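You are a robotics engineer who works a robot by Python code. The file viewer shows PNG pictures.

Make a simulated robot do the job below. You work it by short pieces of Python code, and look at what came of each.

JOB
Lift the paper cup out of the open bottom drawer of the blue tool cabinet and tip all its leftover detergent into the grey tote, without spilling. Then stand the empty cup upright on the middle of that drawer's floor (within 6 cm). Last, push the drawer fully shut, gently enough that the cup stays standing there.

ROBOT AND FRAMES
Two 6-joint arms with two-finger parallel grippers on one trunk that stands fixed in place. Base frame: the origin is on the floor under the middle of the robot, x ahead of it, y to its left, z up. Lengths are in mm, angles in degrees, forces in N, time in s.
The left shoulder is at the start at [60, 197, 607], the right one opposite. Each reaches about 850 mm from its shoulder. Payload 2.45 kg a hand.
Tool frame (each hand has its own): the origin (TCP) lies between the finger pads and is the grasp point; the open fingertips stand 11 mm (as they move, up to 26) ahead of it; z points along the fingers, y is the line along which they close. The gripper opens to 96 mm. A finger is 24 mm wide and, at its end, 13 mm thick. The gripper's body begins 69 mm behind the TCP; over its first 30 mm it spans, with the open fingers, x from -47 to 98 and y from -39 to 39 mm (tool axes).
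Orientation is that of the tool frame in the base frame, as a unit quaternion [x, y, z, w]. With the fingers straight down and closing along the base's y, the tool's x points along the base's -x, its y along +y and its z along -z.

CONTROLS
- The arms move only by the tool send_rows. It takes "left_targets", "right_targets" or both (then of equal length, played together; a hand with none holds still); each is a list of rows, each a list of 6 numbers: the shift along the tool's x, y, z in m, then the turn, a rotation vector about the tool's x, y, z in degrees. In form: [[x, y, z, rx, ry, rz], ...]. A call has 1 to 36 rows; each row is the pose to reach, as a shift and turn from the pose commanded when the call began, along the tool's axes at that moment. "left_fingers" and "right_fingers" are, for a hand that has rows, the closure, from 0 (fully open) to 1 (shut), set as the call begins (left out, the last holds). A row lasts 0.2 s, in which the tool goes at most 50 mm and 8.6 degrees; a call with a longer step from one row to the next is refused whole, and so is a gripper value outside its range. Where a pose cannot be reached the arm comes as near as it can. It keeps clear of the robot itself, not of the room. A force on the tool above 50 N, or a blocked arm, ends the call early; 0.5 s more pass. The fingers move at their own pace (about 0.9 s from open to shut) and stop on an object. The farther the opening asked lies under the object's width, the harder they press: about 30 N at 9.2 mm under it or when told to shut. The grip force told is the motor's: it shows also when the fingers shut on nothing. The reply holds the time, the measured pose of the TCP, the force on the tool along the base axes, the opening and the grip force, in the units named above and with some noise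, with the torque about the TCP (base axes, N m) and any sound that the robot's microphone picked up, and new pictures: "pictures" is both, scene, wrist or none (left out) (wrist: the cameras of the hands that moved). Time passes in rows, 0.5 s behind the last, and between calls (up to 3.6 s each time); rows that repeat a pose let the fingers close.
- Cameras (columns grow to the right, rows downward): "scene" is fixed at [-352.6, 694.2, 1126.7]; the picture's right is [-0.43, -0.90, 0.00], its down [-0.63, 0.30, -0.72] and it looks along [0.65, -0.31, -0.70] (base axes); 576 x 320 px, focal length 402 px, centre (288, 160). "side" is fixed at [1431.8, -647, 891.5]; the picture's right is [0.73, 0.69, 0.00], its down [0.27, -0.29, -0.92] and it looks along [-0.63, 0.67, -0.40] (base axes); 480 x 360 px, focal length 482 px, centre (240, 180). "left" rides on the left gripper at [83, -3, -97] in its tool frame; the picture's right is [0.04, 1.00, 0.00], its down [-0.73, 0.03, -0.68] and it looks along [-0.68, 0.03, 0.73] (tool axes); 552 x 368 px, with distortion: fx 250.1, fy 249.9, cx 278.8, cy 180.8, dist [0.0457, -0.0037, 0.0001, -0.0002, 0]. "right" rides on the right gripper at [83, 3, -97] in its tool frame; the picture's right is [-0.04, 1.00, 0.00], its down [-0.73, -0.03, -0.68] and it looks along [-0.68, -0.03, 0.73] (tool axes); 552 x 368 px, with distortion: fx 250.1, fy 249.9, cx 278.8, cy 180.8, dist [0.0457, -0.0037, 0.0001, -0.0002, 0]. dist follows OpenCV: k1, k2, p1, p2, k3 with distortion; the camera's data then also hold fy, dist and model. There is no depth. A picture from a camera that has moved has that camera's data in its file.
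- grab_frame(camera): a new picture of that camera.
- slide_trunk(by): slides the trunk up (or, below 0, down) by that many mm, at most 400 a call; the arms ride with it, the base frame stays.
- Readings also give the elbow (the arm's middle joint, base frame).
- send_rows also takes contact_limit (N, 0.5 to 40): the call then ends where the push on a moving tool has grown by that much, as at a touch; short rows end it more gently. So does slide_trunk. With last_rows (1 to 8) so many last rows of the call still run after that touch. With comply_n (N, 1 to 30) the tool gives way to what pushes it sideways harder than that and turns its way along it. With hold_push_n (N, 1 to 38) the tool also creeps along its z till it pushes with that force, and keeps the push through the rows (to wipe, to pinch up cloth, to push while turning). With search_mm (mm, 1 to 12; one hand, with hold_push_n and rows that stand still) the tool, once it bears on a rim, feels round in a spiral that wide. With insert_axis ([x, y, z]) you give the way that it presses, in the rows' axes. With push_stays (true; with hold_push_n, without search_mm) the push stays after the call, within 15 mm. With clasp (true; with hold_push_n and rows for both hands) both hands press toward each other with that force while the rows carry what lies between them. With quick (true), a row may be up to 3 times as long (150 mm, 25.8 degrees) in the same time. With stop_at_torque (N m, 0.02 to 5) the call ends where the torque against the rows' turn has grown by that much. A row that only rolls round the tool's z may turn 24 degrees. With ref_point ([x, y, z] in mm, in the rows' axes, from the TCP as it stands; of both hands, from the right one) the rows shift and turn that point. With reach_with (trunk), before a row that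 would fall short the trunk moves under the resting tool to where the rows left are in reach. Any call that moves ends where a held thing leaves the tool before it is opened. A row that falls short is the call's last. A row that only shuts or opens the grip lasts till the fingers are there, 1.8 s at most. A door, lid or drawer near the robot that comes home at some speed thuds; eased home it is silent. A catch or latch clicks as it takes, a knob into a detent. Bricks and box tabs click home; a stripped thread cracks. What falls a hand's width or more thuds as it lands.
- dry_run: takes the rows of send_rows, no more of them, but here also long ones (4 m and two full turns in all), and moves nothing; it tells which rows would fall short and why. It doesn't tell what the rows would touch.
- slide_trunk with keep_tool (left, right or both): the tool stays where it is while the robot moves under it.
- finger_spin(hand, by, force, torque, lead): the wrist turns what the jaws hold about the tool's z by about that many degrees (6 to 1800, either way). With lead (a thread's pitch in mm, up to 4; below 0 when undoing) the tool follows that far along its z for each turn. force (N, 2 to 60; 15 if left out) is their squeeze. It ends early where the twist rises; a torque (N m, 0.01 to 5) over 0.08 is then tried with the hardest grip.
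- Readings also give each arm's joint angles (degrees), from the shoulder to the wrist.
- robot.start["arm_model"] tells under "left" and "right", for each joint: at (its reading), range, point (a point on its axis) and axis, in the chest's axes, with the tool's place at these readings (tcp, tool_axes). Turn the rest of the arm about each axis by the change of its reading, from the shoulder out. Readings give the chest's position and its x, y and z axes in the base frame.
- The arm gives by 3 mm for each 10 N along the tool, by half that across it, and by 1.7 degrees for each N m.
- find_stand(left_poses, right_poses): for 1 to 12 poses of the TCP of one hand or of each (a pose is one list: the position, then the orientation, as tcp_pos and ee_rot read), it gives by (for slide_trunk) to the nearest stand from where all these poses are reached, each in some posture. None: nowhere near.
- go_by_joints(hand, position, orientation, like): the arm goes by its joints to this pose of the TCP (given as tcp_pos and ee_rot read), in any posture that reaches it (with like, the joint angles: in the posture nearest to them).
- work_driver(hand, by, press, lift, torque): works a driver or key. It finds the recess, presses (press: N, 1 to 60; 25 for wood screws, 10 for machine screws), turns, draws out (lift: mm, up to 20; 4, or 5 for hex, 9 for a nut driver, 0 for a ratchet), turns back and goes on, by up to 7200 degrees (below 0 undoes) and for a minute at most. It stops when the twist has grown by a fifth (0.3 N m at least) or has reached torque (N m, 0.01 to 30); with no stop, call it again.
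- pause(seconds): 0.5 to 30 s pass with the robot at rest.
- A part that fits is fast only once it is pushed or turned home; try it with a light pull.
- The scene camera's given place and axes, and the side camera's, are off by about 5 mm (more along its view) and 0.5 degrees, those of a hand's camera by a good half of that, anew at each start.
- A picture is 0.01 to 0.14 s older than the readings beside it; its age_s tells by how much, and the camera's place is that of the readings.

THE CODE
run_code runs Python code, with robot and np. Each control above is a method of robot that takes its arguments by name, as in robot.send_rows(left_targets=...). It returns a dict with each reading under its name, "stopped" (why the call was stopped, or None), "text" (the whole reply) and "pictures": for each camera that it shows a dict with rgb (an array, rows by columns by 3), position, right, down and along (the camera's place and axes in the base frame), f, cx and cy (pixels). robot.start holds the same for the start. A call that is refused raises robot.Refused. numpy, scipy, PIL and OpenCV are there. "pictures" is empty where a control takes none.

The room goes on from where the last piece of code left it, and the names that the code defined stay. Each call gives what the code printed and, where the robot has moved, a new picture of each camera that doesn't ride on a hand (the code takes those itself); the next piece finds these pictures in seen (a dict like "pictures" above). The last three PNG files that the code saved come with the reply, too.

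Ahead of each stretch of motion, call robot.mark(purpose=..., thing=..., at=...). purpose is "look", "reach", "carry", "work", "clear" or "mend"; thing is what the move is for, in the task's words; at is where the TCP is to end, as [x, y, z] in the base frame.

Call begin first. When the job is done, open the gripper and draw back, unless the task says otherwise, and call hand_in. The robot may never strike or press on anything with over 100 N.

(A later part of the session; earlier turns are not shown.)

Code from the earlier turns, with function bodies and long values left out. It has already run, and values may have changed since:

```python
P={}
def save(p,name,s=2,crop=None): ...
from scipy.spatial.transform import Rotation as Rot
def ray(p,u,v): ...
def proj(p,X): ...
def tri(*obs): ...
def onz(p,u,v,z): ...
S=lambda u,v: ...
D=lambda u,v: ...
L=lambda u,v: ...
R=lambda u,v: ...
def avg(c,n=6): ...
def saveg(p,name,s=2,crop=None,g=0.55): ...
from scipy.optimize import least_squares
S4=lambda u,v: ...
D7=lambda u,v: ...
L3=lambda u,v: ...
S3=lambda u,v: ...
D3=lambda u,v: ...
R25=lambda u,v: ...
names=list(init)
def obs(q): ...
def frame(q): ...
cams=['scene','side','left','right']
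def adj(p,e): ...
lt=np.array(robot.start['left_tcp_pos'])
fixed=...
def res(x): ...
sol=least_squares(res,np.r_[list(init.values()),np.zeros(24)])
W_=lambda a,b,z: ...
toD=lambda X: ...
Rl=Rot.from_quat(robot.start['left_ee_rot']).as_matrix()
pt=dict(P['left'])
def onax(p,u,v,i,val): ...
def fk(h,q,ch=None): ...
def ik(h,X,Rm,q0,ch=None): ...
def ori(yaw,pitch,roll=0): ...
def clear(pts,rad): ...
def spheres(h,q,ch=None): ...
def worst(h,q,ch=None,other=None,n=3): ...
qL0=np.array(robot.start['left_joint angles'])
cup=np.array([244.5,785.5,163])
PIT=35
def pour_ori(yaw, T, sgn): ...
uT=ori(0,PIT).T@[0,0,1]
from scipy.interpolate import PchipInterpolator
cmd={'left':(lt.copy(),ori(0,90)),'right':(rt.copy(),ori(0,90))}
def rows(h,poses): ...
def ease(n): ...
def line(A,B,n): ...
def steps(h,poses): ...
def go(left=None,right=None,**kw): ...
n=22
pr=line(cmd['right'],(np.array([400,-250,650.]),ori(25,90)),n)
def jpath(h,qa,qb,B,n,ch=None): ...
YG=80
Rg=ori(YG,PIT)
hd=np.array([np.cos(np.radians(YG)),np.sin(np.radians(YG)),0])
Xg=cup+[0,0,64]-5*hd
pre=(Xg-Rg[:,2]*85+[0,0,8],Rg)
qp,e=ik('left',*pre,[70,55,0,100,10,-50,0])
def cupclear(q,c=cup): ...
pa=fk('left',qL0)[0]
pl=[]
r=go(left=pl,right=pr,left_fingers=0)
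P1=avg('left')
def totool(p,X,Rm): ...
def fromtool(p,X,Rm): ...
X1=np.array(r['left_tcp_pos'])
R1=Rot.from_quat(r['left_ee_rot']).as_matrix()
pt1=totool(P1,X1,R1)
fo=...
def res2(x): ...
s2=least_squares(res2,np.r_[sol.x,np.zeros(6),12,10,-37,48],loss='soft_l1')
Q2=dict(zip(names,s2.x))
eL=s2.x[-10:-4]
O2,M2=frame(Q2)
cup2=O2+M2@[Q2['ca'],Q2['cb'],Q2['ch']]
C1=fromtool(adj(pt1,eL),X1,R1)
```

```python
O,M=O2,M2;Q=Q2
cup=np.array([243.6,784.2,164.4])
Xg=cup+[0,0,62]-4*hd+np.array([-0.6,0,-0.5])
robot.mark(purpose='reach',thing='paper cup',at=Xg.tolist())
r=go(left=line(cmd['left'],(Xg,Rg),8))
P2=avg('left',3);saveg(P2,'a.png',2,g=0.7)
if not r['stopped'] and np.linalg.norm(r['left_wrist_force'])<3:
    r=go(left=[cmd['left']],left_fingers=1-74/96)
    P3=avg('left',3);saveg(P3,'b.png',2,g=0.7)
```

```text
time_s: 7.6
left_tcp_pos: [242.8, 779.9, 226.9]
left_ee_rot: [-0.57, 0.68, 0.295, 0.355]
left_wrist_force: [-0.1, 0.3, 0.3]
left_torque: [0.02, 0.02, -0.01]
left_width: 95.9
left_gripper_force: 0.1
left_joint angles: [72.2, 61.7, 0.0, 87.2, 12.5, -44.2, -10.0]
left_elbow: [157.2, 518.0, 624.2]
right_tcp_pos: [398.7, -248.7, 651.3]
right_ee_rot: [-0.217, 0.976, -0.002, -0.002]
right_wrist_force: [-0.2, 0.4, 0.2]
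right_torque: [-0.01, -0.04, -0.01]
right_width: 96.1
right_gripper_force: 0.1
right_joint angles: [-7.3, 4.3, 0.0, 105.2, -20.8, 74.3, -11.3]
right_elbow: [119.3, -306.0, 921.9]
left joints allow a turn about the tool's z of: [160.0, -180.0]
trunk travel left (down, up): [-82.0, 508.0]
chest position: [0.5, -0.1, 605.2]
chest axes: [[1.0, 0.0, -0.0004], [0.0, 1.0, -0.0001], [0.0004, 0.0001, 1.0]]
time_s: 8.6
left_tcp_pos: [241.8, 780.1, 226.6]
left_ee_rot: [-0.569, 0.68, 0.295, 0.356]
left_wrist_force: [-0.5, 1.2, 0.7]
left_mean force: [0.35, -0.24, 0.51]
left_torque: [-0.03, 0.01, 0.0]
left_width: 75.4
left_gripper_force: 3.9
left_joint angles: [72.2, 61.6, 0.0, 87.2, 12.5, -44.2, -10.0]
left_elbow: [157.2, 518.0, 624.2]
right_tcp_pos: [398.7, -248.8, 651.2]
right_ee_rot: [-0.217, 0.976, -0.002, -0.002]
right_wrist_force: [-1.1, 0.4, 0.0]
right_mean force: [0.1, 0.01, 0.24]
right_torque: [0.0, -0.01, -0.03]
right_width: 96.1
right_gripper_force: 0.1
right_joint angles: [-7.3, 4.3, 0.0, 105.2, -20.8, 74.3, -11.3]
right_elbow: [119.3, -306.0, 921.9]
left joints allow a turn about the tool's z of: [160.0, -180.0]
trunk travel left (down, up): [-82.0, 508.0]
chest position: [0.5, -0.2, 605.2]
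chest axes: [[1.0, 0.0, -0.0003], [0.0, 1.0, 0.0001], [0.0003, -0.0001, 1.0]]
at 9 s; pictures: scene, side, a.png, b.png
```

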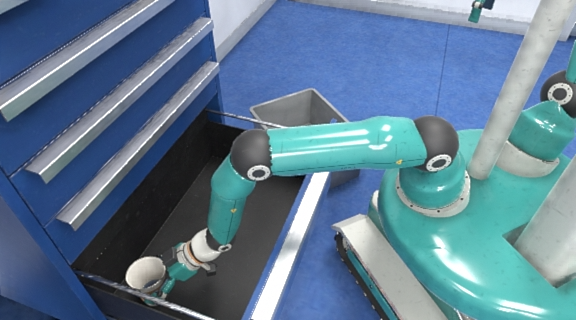

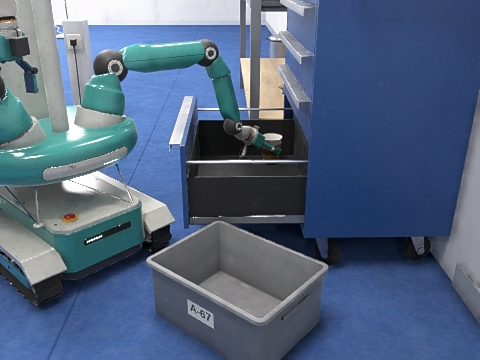

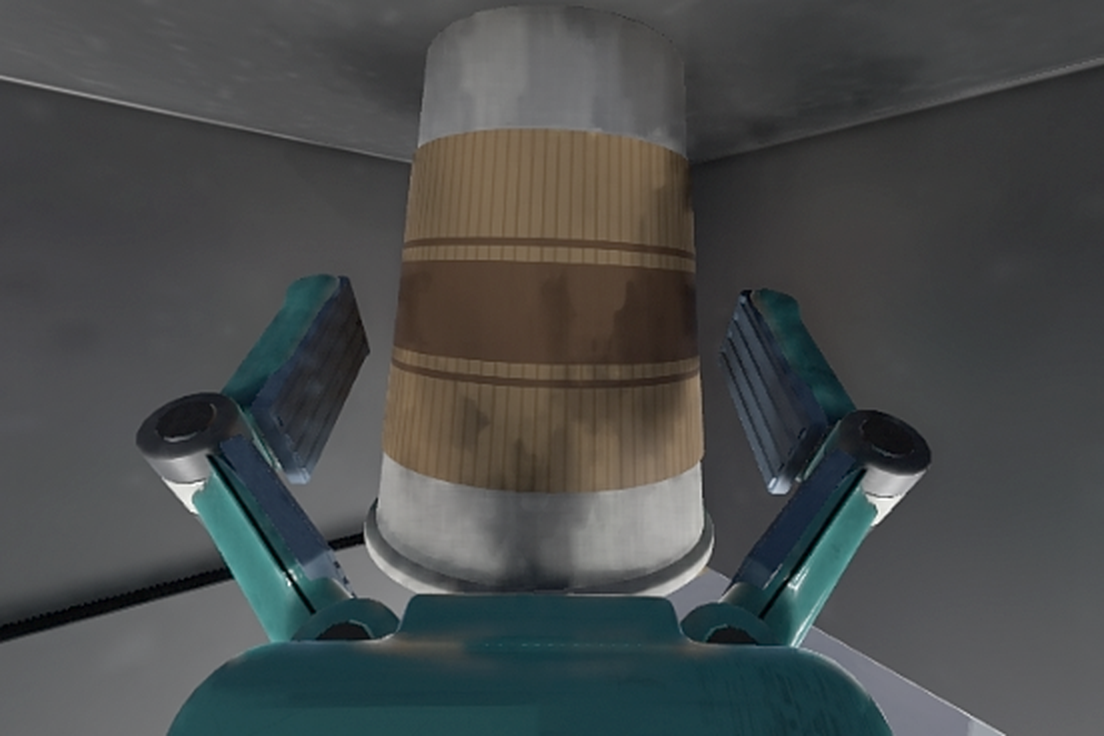

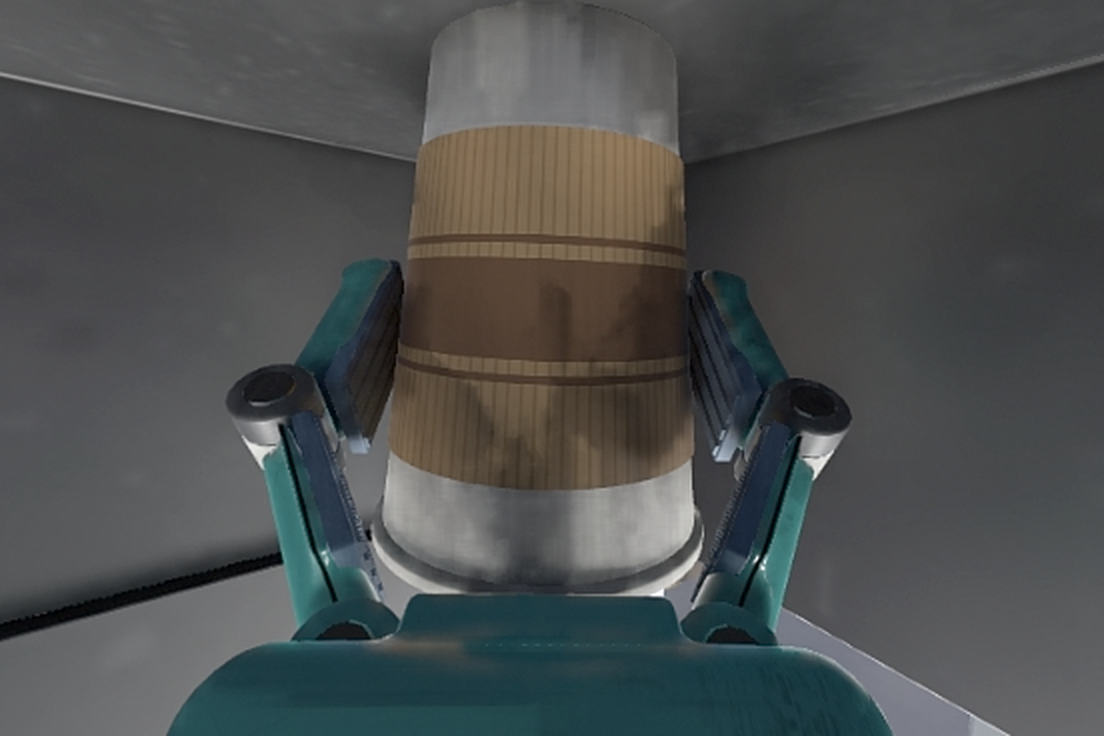

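```python
X=Xg+M@[-10,-10,50]
robot.mark(purpose='carry',thing='paper cup',at=X.tolist())
ps=line(cmd['left'],(X,Rg),7)
r=go(left=ps)
P4=avg('left',3);saveg(P4,'a.png',2,g=0.7)
g=[robot.grab_frame(camera='left') for i in range(1)];print(g[0].keys())
```

```text
time_s: 10.4
left_tcp_pos: [242.2, 766.2, 275.4]
left_ee_rot: [-0.57, 0.68, 0.296, 0.355]
left_wrist_force: [-0.1, 0.3, 0.3]
left_torque: [-0.01, -0.02, -0.01]
left_width: 74.2
left_gripper_force: 1.4
left_joint angles: [71.1, 52.7, 0.0, 97.6, 13.7, -45.7, -10.4]
left_elbow: [155.3, 512.5, 675.5]
right_tcp_pos: [398.7, -248.8, 651.3]
right_ee_rot: [-0.217, 0.976, -0.002, -0.002]
right_wrist_force: [0.2, -0.8, 0.4]
right_torque: [0.01, 0.0, -0.01]
right_width: 96.1
right_gripper_force: 0.1
right_joint angles: [-7.4, 4.3, 0.0, 105.2, -20.8, 74.4, -11.3]
right_elbow: [120.5, -305.0, 918.2]
left joints allow a turn about the tool's z of: [160.0, -180.0]
trunk travel left (down, up): [-82.0, 508.0]
chest position: [0.5, -0.2, 605.2]
chest axes: [[1.0, 0.0, -0.0004], [0.0, 1.0, 0.0], [0.0004, 0.0, 1.0]]
dict_keys(['stopped', 'text', 'taken', 'pictures'])
at 10 s; pictures: scene, side, a.png
```

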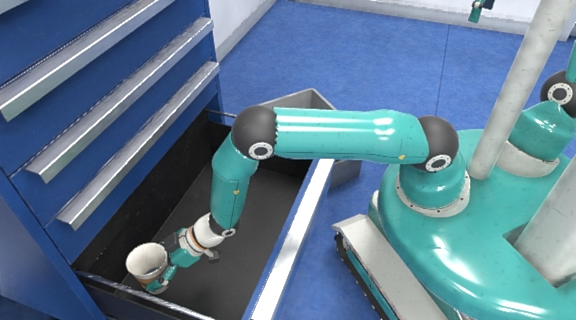

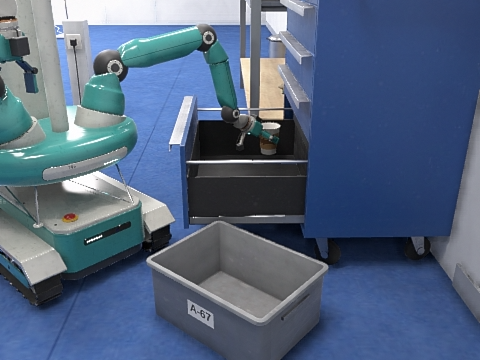

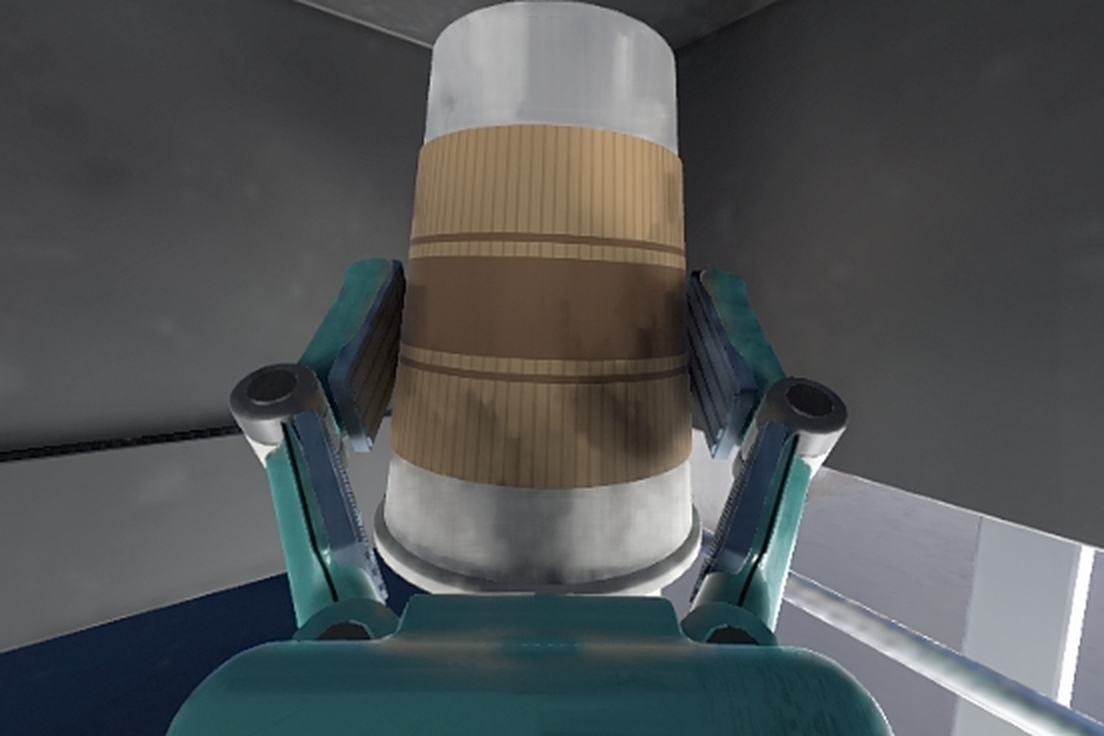

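```python
from scipy.interpolate import CubicSpline
def spline(wps,n):
    # wps rows: x,y,z,extra...
    w=np.array(wps,float);d=np.r_[0,np.cumsum(np.linalg.norm(np.diff(w[:,:3],axis=0),axis=1))]
    return CubicSpline(d/d[-1],w,bc_type='natural')(ease(n))
cupT=Rg.T@(cup-np.array([242.3,780.0,226.7]))  # cup's bottom centre in tool frame
def cupworst(X,Rm,n=2):
    u=Rm@uT;c=X+Rm@cupT;e1=Rm[:,1];e2=np.cross(u,e1);A=np.linspace(0,2*np.pi,16,endpoint=False)
    pts=np.vstack([c+u*h+rr*(np.outer(np.cos(A),e1)+np.outer(np.sin(A),e2)) for h,rr in[(0,30),(110,48)]])
    return sorted([(int(v.min()),k) for k,v in clear(pts,0).items()])[:n]
def lip(X,Rm):
    u=Rm@uT;d=np.array([0,0,-1.])+u*u[2];d/=max(1e-6,np.linalg.norm(d));return X+Rm@cupT+110*u+44*d
wps=[np.r_[cmd['left'][0],80],np.r_[W_(235,400,235),72],np.r_[W_(200,190,312),56],np.r_[W_(165,0,318),42],[625,150,440,27],[700,90,345,22]]
cw=spline(wps,30);carry=[(w[:3],ori(w[3],PIT)) for w in cw]
q=np.array(r['left_joint angles']);qR=np.array(r['right_joint angles'])
for X,Rm in carry:
    q,e=ik('left',X,Rm,q);print(X,q,round(e,1),worst('left',q,other=qR,n=2),cupworst(X,Rm,1))
print(steps('left',carry),robot.dry_run(left_targets=rows('left',carry))['text'])
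def pourpose(T):
    s=min(1,T/85);s=s*s*(3-2*s)
    return np.array([700,90,345])+s*np.array([8,-5,-60]),pour_ori(22,T,-1)
for T in range(0,131,13):
    X,Rm=pourpose(T);q,e=ik('left',X,Rm,q);print(T,X,q,round(e,1),worst('left',q,other=qR,n=2),cupworst(X,Rm,1),lip(X,Rm))
PR=avg('right',2);save(PR,'a.png',2)
```

```text
[242.8 764.3 278.4] [ 70.9  52.7   0.   97.7  14.3 -45.9 -10.8] 0.0 [(29, 'cab', 'tip'), (35, 'left', 'tip')] [(25, 'cab')]
[244.3 759.1 285.7] [ 70.5  51.3   0.   99.7  14.1 -46.4 -10.8] 0.0 [(32, 'cab', 'tip'), (39, 'left', 'tip')] [(27, 'cab')]
[246.8 750.7 297.5] [ 70.   49.1   0.  102.8  14.  -47.2 -10.7] 0.0 [(36, 'cab', 'tip'), (47, 'left', 'tip')] [(32, 'cab')]
[250.2 739.3 313.1] [ 69.2  46.2   0.  106.7  13.9 -48.1 -10.8] 0.0 [(42, 'cab', 'tip'), (57, 'left', 'tip')] [(37, 'cab')]
[254.8 725.  332.1] [ 68.   42.6   0.  111.2  14.  -49.1 -11. ] 0.0 [(50, 'cab', 'tip'), (62, 'front', 'fore')] [(44, 'cab')]
[261.  707.9 353.6] [ 66.5  38.6   0.  116.2  14.3 -49.9 -11.4] 0.0 [(59, 'cab', 'tip'), (62, 'front', 'fore')] [(51, 'cab')]
[269.5 687.8 376.4] [ 64.4  34.4   0.  121.2  15.  -50.6 -12.1] 0.0 [(67, 'front', 'fore'), (68, 'cab', 'tip')] [(59, 'cab')]
[281.2 664.5 399.1] [ 61.6  30.1   0.  126.   16.4 -51.1 -13.1] 0.0 [(76, 'front', 'fore'), (78, 'cab', 'tip')] [(67, 'cab')]
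[297.  637.8 420. ] [ 57.7  26.2   0.  130.5  18.6 -51.7 -14.7] 0.0 [(71, 'front', 'cam'), (88, 'cab', 'tip')] [(64, 'handles')]
[317.1 607.8 438.3] [ 52.6  23.    0.  134.4  21.8 -52.4 -16.6] 0.0 [(62, 'front', 'cam'), (80, 'handle', 'cam')] [(57, 'handles')]
[340.8 575.1 453.6] [ 46.4  20.7   0.  137.3  26.  -53.2 -18.9] 0.0 [(54, 'front', 'cam'), (72, 'handle', 'cam')] [(57, 'handles')]
[367.3 540.1 465.5] [ 39.3  19.6   0.  139.2  30.8 -54.2 -21.3] 0.0 [(49, 'front', 'cam'), (66, 'handle', 'cam')] [(62, 'handles')]
[395.3 503.8 474.2] [ 31.8  19.8   0.  140.   36.  -55.4 -23.6] 0.0 [(45, 'front', 'cam'), (62, 'handle', 'cam')] [(68, 'handles')]
[423.4 466.9 479.7] [ 24.4  21.    0.  139.7  40.8 -56.5 -25.5] 0.0 [(41, 'front', 'cam'), (57, 'handle', 'cam')] [(74, 'handles')]
[450.9 429.6 482.7] [ 17.4  23.2   0.  138.4  45.2 -57.5 -27.1] 0.0 [(36, 'front', 'cam'), (52, 'handle', 'cam')] [(80, 'handles')]
[477.3 391.5 483.5] [ 10.9  25.9   0.  136.4  49.  -58.2 -28.5] 0.0 [(31, 'front', 'cam'), (45, 'handle', 'cam')] [(63, 'right')]
[502.6 352.3 483. ] [  4.9  29.1   0.  133.6  52.4 -58.5 -29.8] 0.0 [(24, 'front', 'cam'), (37, 'handle', 'cam')] [(52, 'right')]
[526.4 311.8 481.8] [ -0.6  32.5   0.  130.4  55.3 -58.5 -31.3] 0.0 [(17, 'front', 'cam'), (31, 'handle', 'cam')] [(51, 'right')]
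[548.8 271.2 479.3] [ -5.4  36.2   0.  126.5  57.8 -58.1 -32.9] 0.0 [(20, 'front', 'cam'), (42, 'handle', 'cam')] [(57, 'right')]
[570.1 232.7 474.2] [ -9.4  40.1   0.  122.1  59.7 -57.4 -34.6] 0.0 [(42, 'front', 'cam'), (65, 'handle', 'cam')] [(85, 'right')]
[590.4 198.3 465.7] [-12.3  44.4   0.  117.2  60.9 -56.5 -36.2] 0.0 [(69, 'front', 'cam'), (92, 'handle', 'cam')] [(117, 'right')]
[609.7 169.3 453.2] [-14.2  48.8   0.  112.   61.4 -55.6 -37.5] 0.0 [(95, 'front', 'cam'), (118, 'handle', 'cam')] [(147, 'right')]
[628.2 146.4 436.9] [-15.1  53.5   0.  106.7  61.3 -54.6 -38.7] 0.0 [(119, 'front', 'cam'), (139, 'right', 'cam')] [(175, 'right')]
[645.3 129.3 418. ] [-15.3  58.1   0.  101.3  60.9 -53.5 -39.7] 0.0 [(140, 'front', 'cam'), (154, 'right', 'cam')] [(198, 'tote')]
[660.9 116.5 398.7] [-15.2  62.5   0.   96.   60.5 -52.5 -40.8] 0.0 [(152, 'front', 'body'), (168, 'right', 'knuckle')] [(175, 'tote')]
[674.2 106.8 380.9] [-14.8  66.4   0.   91.1  60.2 -51.4 -41.9] 0.0 [(155, 'front', 'fore'), (155, 'tote', 'cam')] [(154, 'tote')]
[685.1  99.5 365.9] [-14.5  69.7   0.   86.8  60.1 -50.5 -43. ] 0.0 [(142, 'tote', 'cam'), (155, 'front', 'fore')] [(137, 'tote')]
[693.2  94.3 354.5] [-14.3  72.2   0.   83.4  60.2 -49.7 -44. ] 0.0 [(130, 'tote', 'cam'), (154, 'front', 'fore')] [(124, 'tote')]
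[698.3  91.1 347.4] [-14.1  73.8   0.   81.1  60.3 -49.2 -44.8] 0.0 [(122, 'tote', 'cam'), (154, 'front', 'fore')] [(116, 'tote')]
[700.  90. 345.] [-14.1  74.4   0.   80.3  60.3 -49.  -45. ] 0.0 [(120, 'tote', 'cam'), (154, 'front', 'fore')] [(114, 'tote')]
(np.float64(47.0), np.float64(3.4)) every row is in reach
0 [700.  90. 345.] [-14.1  74.4   0.   80.3  60.3 -49.  -45. ] 0.0 [(120, 'tote', 'cam'), (154, 'front', 'fore')] [(114, 'tote')] [704.3  91.1 392.7]
13 [700.5  89.7 341.2] [-14.   75.3   0.   80.   58.8 -50.  -27.9] 0.0 [(110, 'tote', 'cam'), (150, 'front', 'fore')] [(111, 'tote')] [677.  137.4 377.9]
26 [701.8  88.9 331.6] [-13.7  77.8   0.   79.1  54.8 -53.   -9.5] 0.0 [(99, 'tote', 'cam'), (141, 'front', 'fore')] [(103, 'tote')] [667.4 138.2 355.4]
39 [703.5  87.8 318.7] [-13.2  81.8   0.   77.2  49.8 -57.7   8.5] 0.0 [(87, 'tote', 'cam'), (130, 'front', 'fore')] [(91, 'tote')] [660.8 135.4 328.4]
52 [705.3  86.7 305.1] [-12.5  86.8   0.   74.   44.5 -63.5  24.7] 0.0 [(77, 'tote', 'cam'), (113, 'front', 'elbow')] [(81, 'tote')] [658.1 130.6 300.2]
65 [706.9  85.7 293.4] [-11.5  92.5   0.   69.1  39.5 -69.6  38.8] 0.0 [(69, 'tote', 'cam'), (92, 'front', 'elbow')] [(75, 'tote')] [659.3 125.1 274.2]
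78 [707.8  85.1 286.2] [-10.4  98.4   0.   62.9  34.7 -75.4  51.1] 0.0 [(66, 'tote', 'cam'), (72, 'front', 'elbow')] [(76, 'tote')] [663.9 119.5 253.6]
91 [708  85 285] [ -9.4 103.6   0.   56.3  30.4 -80.   62.4] 0.0 [(47, 'tote', 'fore'), (56, 'front', 'elbow')] [(83, 'tote')] [671.  114.2 240.7]
104 [708  85 285] [ -9.4 103.6   0.   56.3  30.4 -80.   78.4] 0.0 [(47, 'tote', 'fore'), (56, 'front', 'elbow')] [(95, 'tote')] [680.1 107.5 230.6]
117 [708  85 285] [ -9.4 103.6   0.   56.3  30.4 -80.   94.9] 0.0 [(45, 'tote', 'knuckle'), (56, 'front', 'elbow')] [(87, 'tote')] [690.5  99.1 223.2]
130 [708  85 285] [ -9.4 103.6   0.   56.3  30.4 -80.  112.9] 0.0 [(47, 'tote', 'fore'), (56, 'front', 'elbow')] [(75, 'tote')] [702.8  90.9 219. ]
at 10 s; pictures: scene, side, a.png
```

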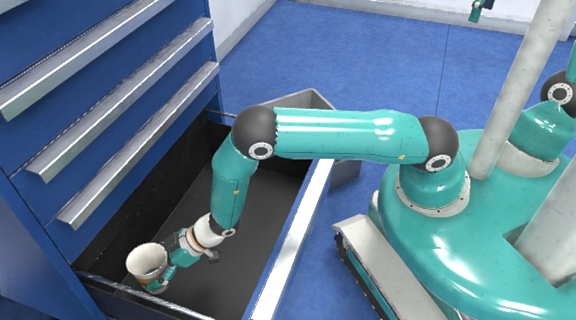

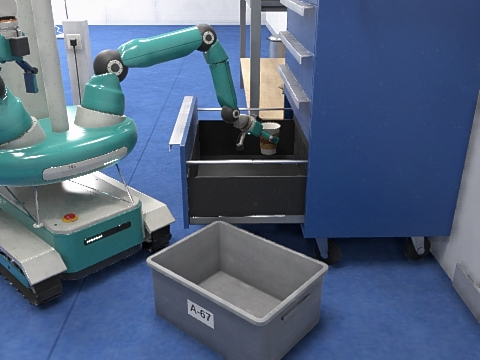

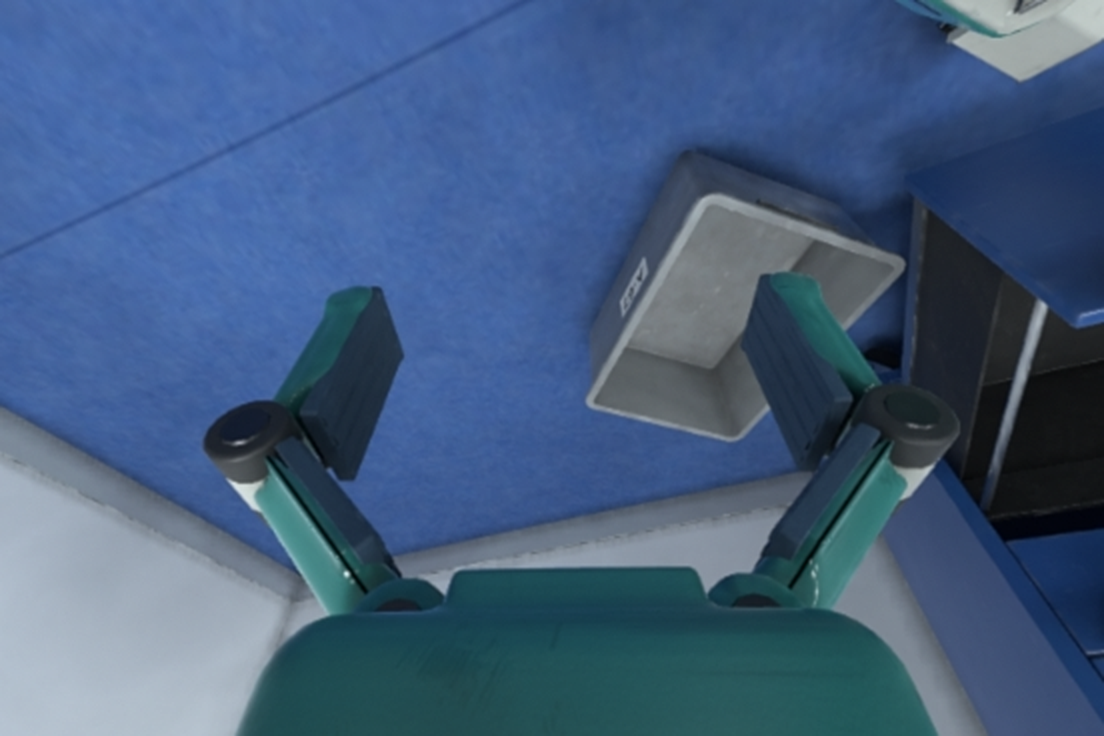

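```python
wps=[np.r_[cmd['left'][0],80],np.r_[W_(238,400,240),72],np.r_[W_(208,190,322),56],np.r_[W_(188,0,333),42],[640,160,450,27],[700,95,345,22]]
cw=spline(wps,34);carry=[(w[:3],ori(w[3],PIT)) for w in cw]
q=np.array(r['left_joint angles']);mins=[]
for X,Rm in carry:
    q,e=ik('left',X,Rm,q);mins+=worst('left',q,other=qR,n=1)+cupworst(X,Rm,1)
dr=robot.dry_run(left_targets=rows('left',carry))['text'];print(sorted(mins)[:10],steps('left',carry),dr)
if min(mins)[0]>20 and 'every row' in dr:
    robot.mark(purpose='carry',thing='paper cup',at=carry[-1][0].tolist())
    r=go(left=carry,left_fingers=1-70.9/96)
    P5=avg('left',3);saveg(P5,'a.png',2,g=0.7);PR=avg('right',2);save(PR,'b.png',2)
```

```text
[(24, 'cab'), (26, 'cab'), (28, 'cab', 'tip'), (29, 'cab'), (30, 'cab', 'tip'), (34, 'cab'), (34, 'cab', 'tip'), (38, 'cab'), (38, 'cab', 'tip'), (39, 'front', 'cam')] (np.float64(41.9), np.float64(3.1)) every row is in reach
time_s: 17.6
left_tcp_pos: [700.1, 93.9, 347.5]
left_ee_rot: [-0.17, 0.869, 0.088, 0.456]
left_wrist_force: [0.0, 0.1, -0.1]
left_torque: [0.0, 0.04, 0.01]
left_width: 71.9
left_gripper_force: 3.2
left_joint angles: [-13.8, 73.6, 0.0, 81.1, 59.6, -49.1, -44.5]
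left_elbow: [384.7, 143.9, 692.2]
right_tcp_pos: [398.9, -248.8, 651.1]
right_ee_rot: [-0.217, 0.976, -0.002, -0.002]
right_wrist_force: [0.1, 0.9, -0.1]
right_torque: [-0.03, 0.01, 0.0]
right_width: 96.1
right_gripper_force: 0.1
right_joint angles: [-7.3, 4.3, 0.0, 105.2, -20.8, 74.4, -11.3]
right_elbow: [119.7, -303.6, 921.6]
left joints allow a turn about the tool's z of: [120.0, -210.0]
trunk travel left (down, up): [-82.0, 508.0]
chest position: [0.7, -0.2, 605.2]
chest axes: [[1.0, 0.0, -0.0007], [0.0, 1.0, 0.0], [0.0007, 0.0, 1.0]]
at 18 s; pictures: scene, side, a.png, b.png
```

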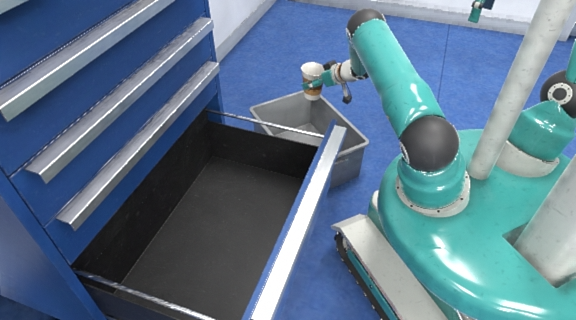

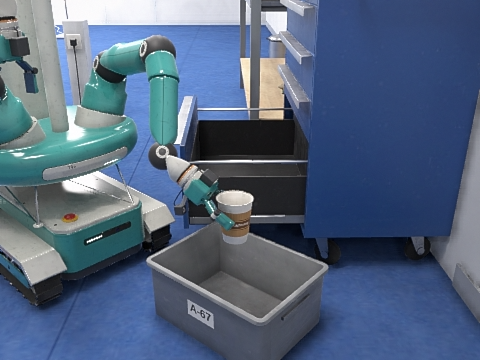

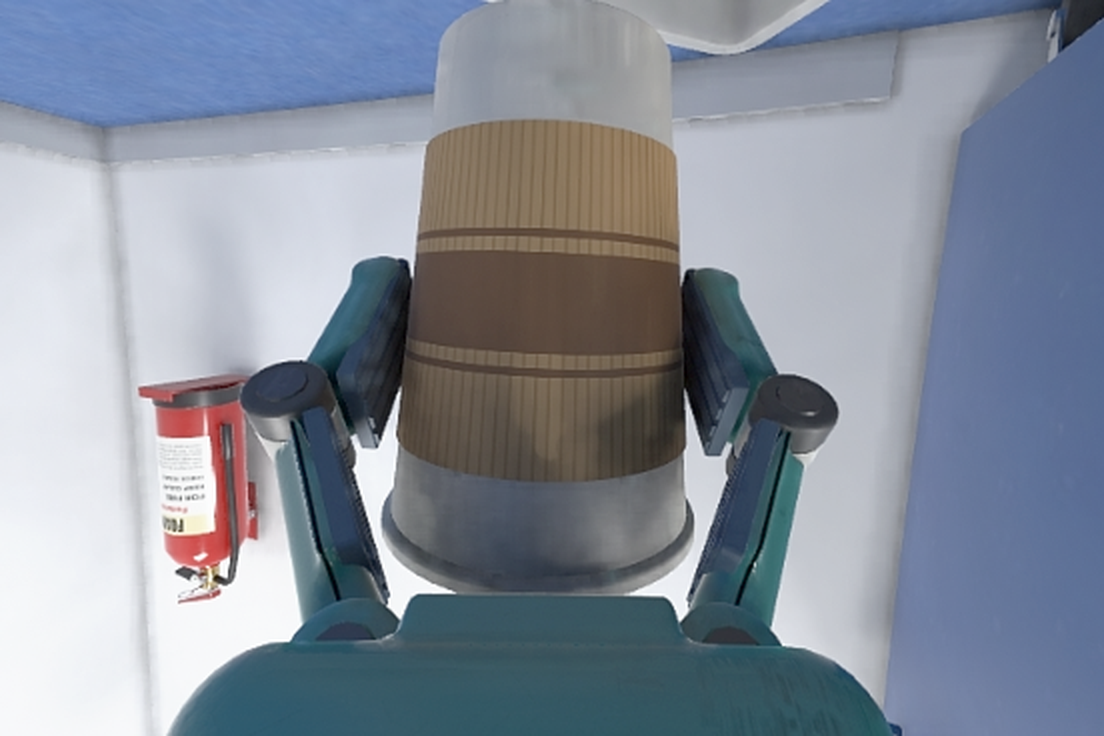

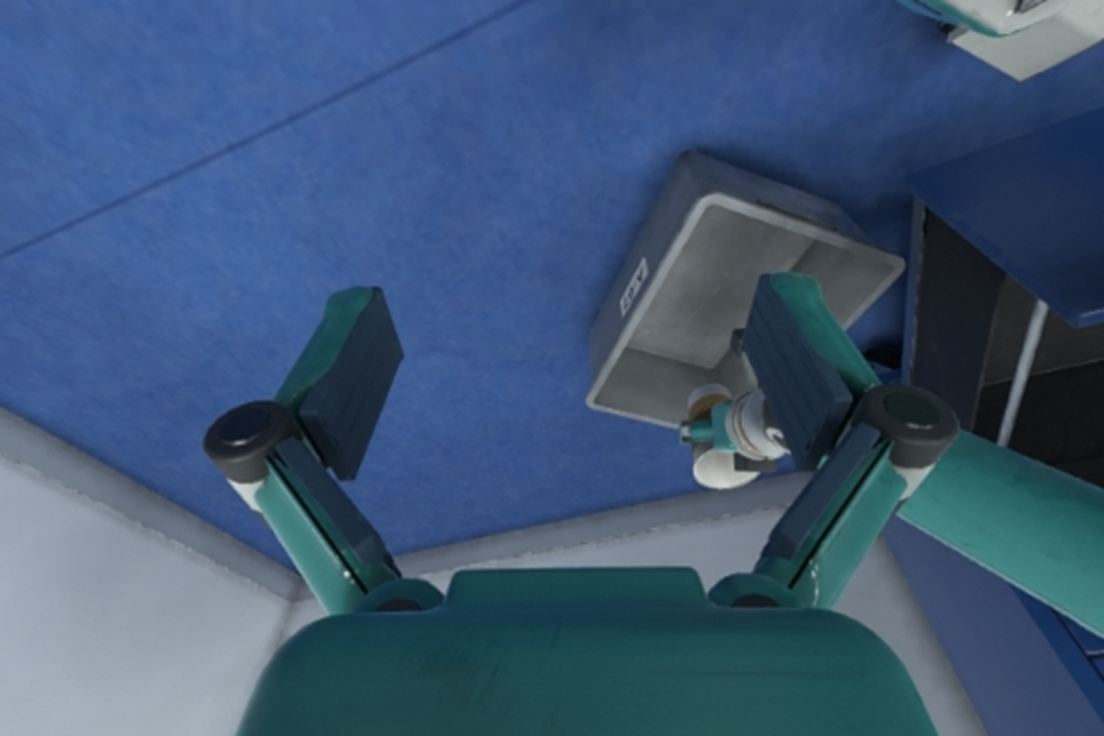

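```python
def pourpose(T):
    s=min(1,T/85);s=s*s*(3-2*s)
    return np.array([700,95,345])+s*np.array([10,-5,-65]),pour_ori(22,T,-1)
Ts=PchipInterpolator([0,2,12,27,34,36],[0,6,62,100,127,130])(np.arange(1,37))
pp=[pourpose(T) for T in Ts]
q=np.array(r['left_joint angles']);mins=[]
for X,Rm in pp:
    q,e=ik('left',X,Rm,q);mins+=worst('left',q,other=qR,n=2)
dr=robot.dry_run(left_targets=rows('left',pp))['text'];print(sorted(set(mins))[:10],steps('left',pp),dr)
if min(mins)[0]>25 and 'every row' in dr:
    robot.mark(purpose='work',thing='tip the detergent from the paper cup into the grey tote',at=pp[-1][0].tolist())
    r=go(left=pp)
    P6=avg('left',2);saveg(P6,'a.png',2,g=0.7);PR=avg('right',2);save(PR,'b.png',4,(280,50,500,270));save(avg('scene',3),'c.png',7,(240,50,390,190))
```

```text
[(43, 'tote', 'fore'), (44, 'tote', 'fore'), (49, 'tote', 'fore'), (50, 'front', 'elbow'), (53, 'front', 'elbow'), (54, 'tote', 'fore'), (56, 'front', 'elbow'), (58, 'tote', 'fore'), (59, 'front', 'elbow'), (60, 'tote', 'cam')] (np.float64(7.5), np.float64(7.4)) every row is in reach
time_s: 25.2
left_tcp_pos: [710.6, 89.7, 282.5]
left_ee_rot: [0.699, -0.101, 0.612, -0.355]
left_wrist_force: [-0.1, -0.3, -0.6]
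left_torque: [0.0, 0.0, 0.05]
left_width: 71.9
left_gripper_force: 3.7
left_joint angles: [-8.7, 103.8, 0.0, 55.8, 29.6, -79.6, 112.9]
left_elbow: [368.9, 113.5, 515.0]
right_tcp_pos: [398.9, -248.8, 651.1]
right_ee_rot: [-0.217, 0.976, -0.002, -0.002]
right_wrist_force: [0.6, 0.5, -0.3]
right_torque: [-0.08, 0.0, -0.03]
right_width: 96.1
right_gripper_force: 0.0
right_joint angles: [-7.3, 4.3, 0.0, 105.2, -20.8, 74.4, -11.3]
right_elbow: [119.7, -303.6, 921.6]
left joints allow a turn about the tool's z of: [280.0, -60.0]
trunk travel left (down, up): [-82.0, 508.0]
chest position: [0.7, -0.2, 605.2]
chest axes: [[1.0, 0.0, -0.0006], [0.0, 1.0, 0.0], [0.0006, 0.0, 1.0]]
at 25 s; pictures: scene, side, a.png, b.png, c.png
```

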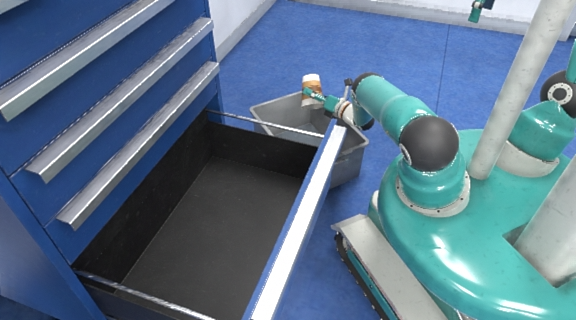

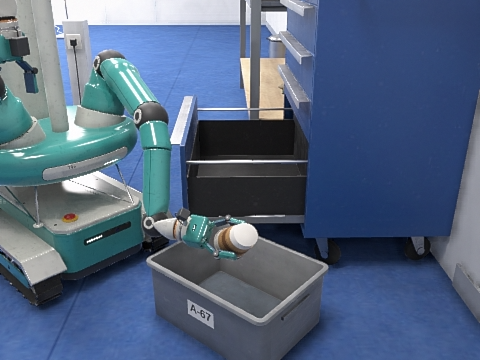

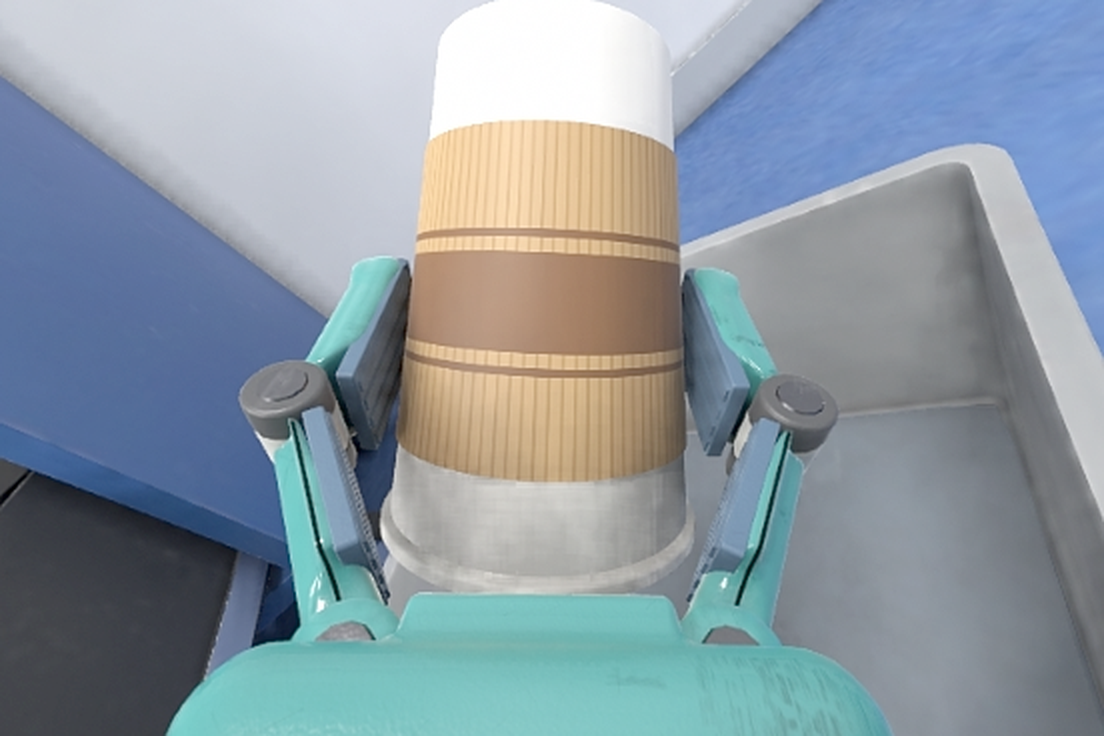

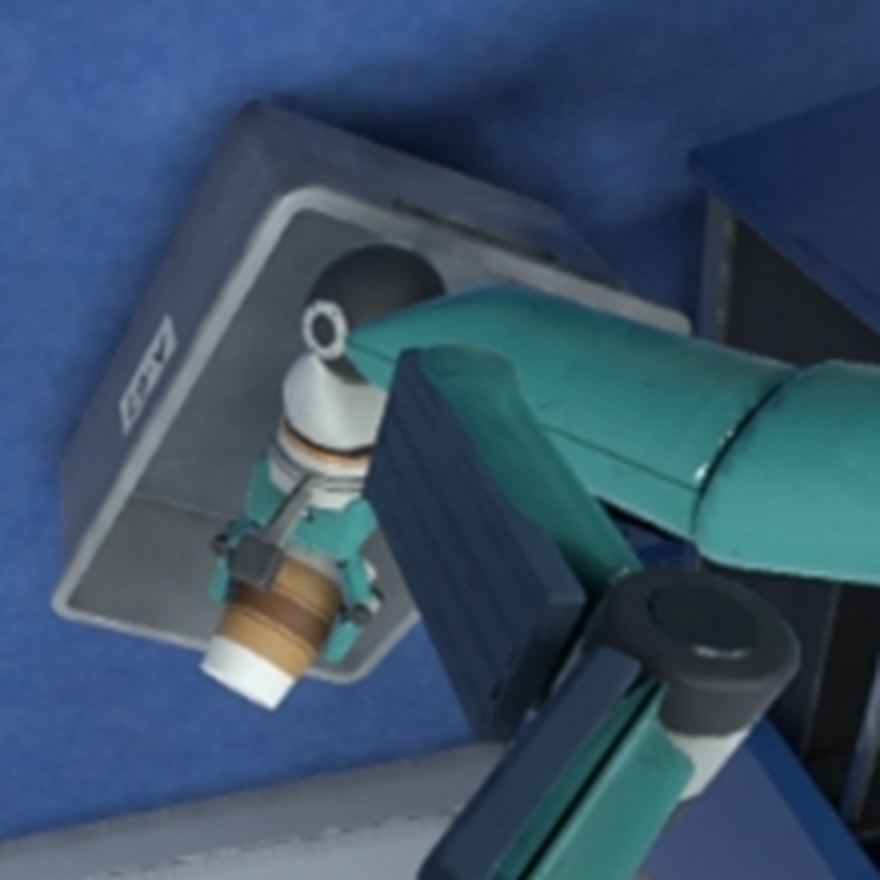

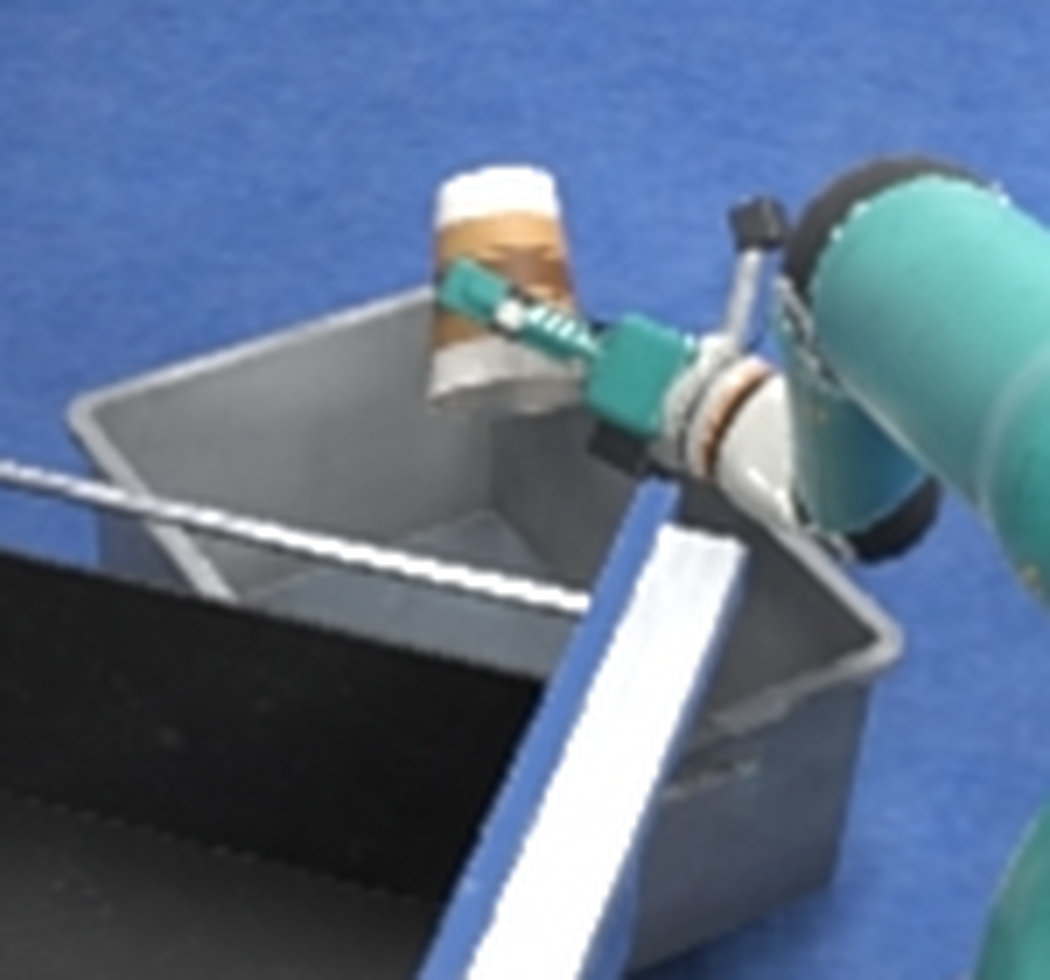

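```python
back=[pourpose(T) for T in PchipInterpolator([0,2,20,22],[130,123,7,0])(np.arange(1,23))]
mid=W_(Q['Dp']/2,Q['W']/2,0);YP=105;Rp=ori(YP,PIT);Xp=mid-Rp@cupT+[0,0,0.8];print(mid,Xp)
wps=[np.r_[back[-1][0],22],[640,160,450,27],np.r_[W_(190,0,333),46],np.r_[W_(205,170,300),74],np.r_[W_(198,278,180),98],np.r_[Xp+[0,0,14],YP]]
cw=spline(wps,30);ret=[(w[:3],ori(w[3],PIT)) for w in cw]
q=np.array([-13.8,73.6,0,81.1,59.6,-49.1,-44.5]);mins=[]
for X,Rm in ret:
    q,e=ik('left',X,Rm,q);w=worst('left',q,other=qR,n=1);cw_=cupworst(X,Rm,1);print(toD(X),q,round(e,1),w,cw_);mins+=w
print(steps('left',back),steps('left',back+ret))
robot.pause(seconds=2)
robot.mark(purpose='work',thing='turn the emptied paper cup upright over the grey tote',at=back[-1][0].tolist())
r=go(left=back)
print(robot.dry_run(left_targets=rows('left',ret))['text'])
saveg(avg('left',2),'a.png',2,g=0.7);save(avg('side',3),'b.png',5,(130,150,350,360))
```

```text
[327.5 564.  164.4] [328.1 559.7 227.5]
[ 128.2 -296.8  182.8] [-13.6  73.5   0.   81.5  59.6 -49.  -44.5] 0.0 [(124, 'tote', 'cam')] [(119, 'tote')]
[ 128.  -292.4  189.3] [-13.7  72.2   0.   83.1  59.6 -49.3 -44.2] 0.0 [(131, 'tote', 'cam')] [(126, 'tote')]
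[ 127.6 -285.2  199.8] [-13.8  70.    0.   85.7  59.8 -49.8 -43.7] 0.0 [(142, 'tote', 'cam')] [(138, 'tote')]
[ 127.2 -275.4  213.8] [-14.   67.2   0.   89.   60.  -50.4 -43.2] 0.0 [(155, 'front', 'fore')] [(153, 'tote')]
[ 127.  -263.   230.6] [-14.2  63.8   0.   92.8  60.5 -51.  -42.7] 0.0 [(156, 'front', 'fore')] [(173, 'tote')]
[ 127.4 -247.8  249.4] [-14.3  59.9   0.   96.9  61.1 -51.6 -42.5] 0.0 [(151, 'front', 'cam')] [(195, 'tote')]
[ 128.9 -229.6  268.8] [-14.2  55.7   0.  101.1  61.8 -52.2 -42.3] 0.0 [(136, 'front', 'cam')] [(193, 'right')]
[ 132.3 -207.7  287.2] [-13.6  51.4   0.  105.3  62.3 -52.7 -42.1] 0.0 [(117, 'front', 'cam')] [(172, 'right')]
[ 138.3 -181.6  303. ] [-12.5  47.1   0.  109.5  62.5 -53.2 -41.8] 0.0 [(98, 'front', 'cam')] [(150, 'right')]
[ 146.9 -151.3  315.5] [-10.6  43.    0.  113.6  62.2 -53.7 -41.2] 0.0 [(78, 'front', 'cam')] [(125, 'right')]
[ 157.3 -117.3  324.5] [ -8.1  39.1   0.  117.4  61.7 -54.2 -40.3] 0.0 [(60, 'front', 'cam')] [(99, 'right')]
[168.8 -80.2 330. ] [ -4.9  35.7   0.  120.8  61.  -54.8 -39.2] 0.0 [(46, 'front', 'cam')] [(77, 'right')]
[180.1 -40.9 332.7] [ -1.4  32.7   0.  123.7  60.4 -55.6 -37.9] 0.0 [(42, 'front', 'cam')] [(66, 'right')]
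[189.9  -0.3 333. ] [  2.4  30.3   0.  126.   60.3 -56.7 -36.4] 0.0 [(47, 'front', 'cam')] [(66, 'right')]
[197.2  40.5 331.6] [  6.1  28.5   0.  127.8  60.9 -58.1 -34.7] 0.0 [(52, 'front', 'cam')] [(65, 'right')]
[201.8  80.6 327.5] [  9.7  27.4   0.  129.1  62.1 -59.7 -32.7] 0.0 [(55, 'front', 'cam')] [(68, 'handles')]
[204.3 119.3 319.6] [ 13.5  27.3   0.  129.7  63.3 -61.5 -30.2] 0.0 [(56, 'front', 'cam')] [(65, 'handles')]
[205.1 155.7 306.9] [ 17.3  28.3   0.  129.8  64.4 -63.2 -27.1] 0.0 [(57, 'front', 'cam')] [(64, 'handles')]
[204.6 189.2 288.7] [ 21.3  30.4   0.  129.1  65.1 -64.9 -23.5] 0.0 [(59, 'front', 'cam')] [(68, 'handles')]
[203.3 218.8 265.9] [ 25.2  33.7   0.  127.6  65.6 -66.3 -19.8] 0.0 [(65, 'front', 'cam')] [(77, 'handles')]
[201.6 243.4 240. ] [ 28.7  37.6   0.  125.5  65.9 -67.4 -16.2] 0.0 [(72, 'front', 'cam')] [(94, 'handles')]
[199.9 262.5 212.9] [ 31.7  41.9   0.  122.8  66.2 -68.2 -13.2] 0.0 [(64, 'front', 'fore')] [(103, 'cab')]
[198.3 275.8 185.8] [ 34.1  46.2   0.  119.7  66.3 -68.8 -10.7] 0.0 [(53, 'front', 'fore')] [(105, 'cab')]
[197.1 283.9 160.1] [ 35.8  50.5   0.  116.6  66.4 -69.2  -8.8] 0.0 [(48, 'front', 'fore')] [(97, 'floor')]
[196.1 288.3 136.7] [ 37.   54.3   0.  113.5  66.4 -69.5  -7.4] 0.0 [(48, 'front', 'fore')] [(74, 'floor')]
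[195.4 290.7 116.4] [ 37.9  57.7   0.  110.7  66.5 -69.7  -6.5] 0.0 [(50, 'front', 'fore')] [(54, 'floor')]
[194.8 291.9  99.8] [ 38.5  60.5   0.  108.2  66.5 -69.8  -5.9] 0.0 [(52, 'front', 'fore')] [(37, 'floor')]
[194.4 292.6  87.4] [ 39.   62.5   0.  106.3  66.6 -69.8  -5.5] 0.0 [(43, 'floor', 'cam')] [(25, 'floor')]
[194.2 293.   79.7] [ 39.2  63.8   0.  105.1  66.7 -69.8  -5.4] 0.0 [(35, 'floor', 'cam')] [(17, 'floor')]
[194.1 293.2  77.1] [ 39.3  64.2   0.  104.6  66.7 -69.8  -5.3] 0.0 [(32, 'floor', 'cam')] [(14, 'floor')]
(np.float64(8.4), np.float64(8.2)) (np.float64(41.8), np.float64(8.2))
time_s: 31.9
left_tcp_pos: [700.3, 94.4, 346.0]
left_ee_rot: [-0.169, 0.871, 0.086, 0.453]
left_wrist_force: [1.0, 0.0, -1.5]
left_torque: [0.0, -0.02, 0.05]
left_width: 71.9
left_gripper_force: 3.3
left_joint angles: [-13.7, 73.5, 0.0, 81.3, 59.5, -48.8, -44.5]
left_elbow: [381.0, 145.1, 690.5]
right_tcp_pos: [398.9, -248.8, 651.1]
right_ee_rot: [-0.217, 0.976, -0.002, -0.002]
right_wrist_force: [0.7, -0.1, 0.1]
right_torque: [0.04, 0.0, 0.03]
right_width: 96.1
right_gripper_force: 0.1
right_joint angles: [-7.3, 4.3, 0.0, 105.2, -20.8, 74.4, -11.3]
right_elbow: [119.7, -303.6, 921.6]
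left joints allow a turn about the tool's z of: [120.0, -210.0]
trunk travel left (down, up): [-82.0, 508.0]
chest position: [0.7, -0.2, 605.2]
chest axes: [[1.0, 0.0, -0.0007], [0.0, 1.0, 0.0], [0.0007, 0.0, 1.0]]
every row is in reach
at 32 s; pictures: scene, side, a.png, b.png
```

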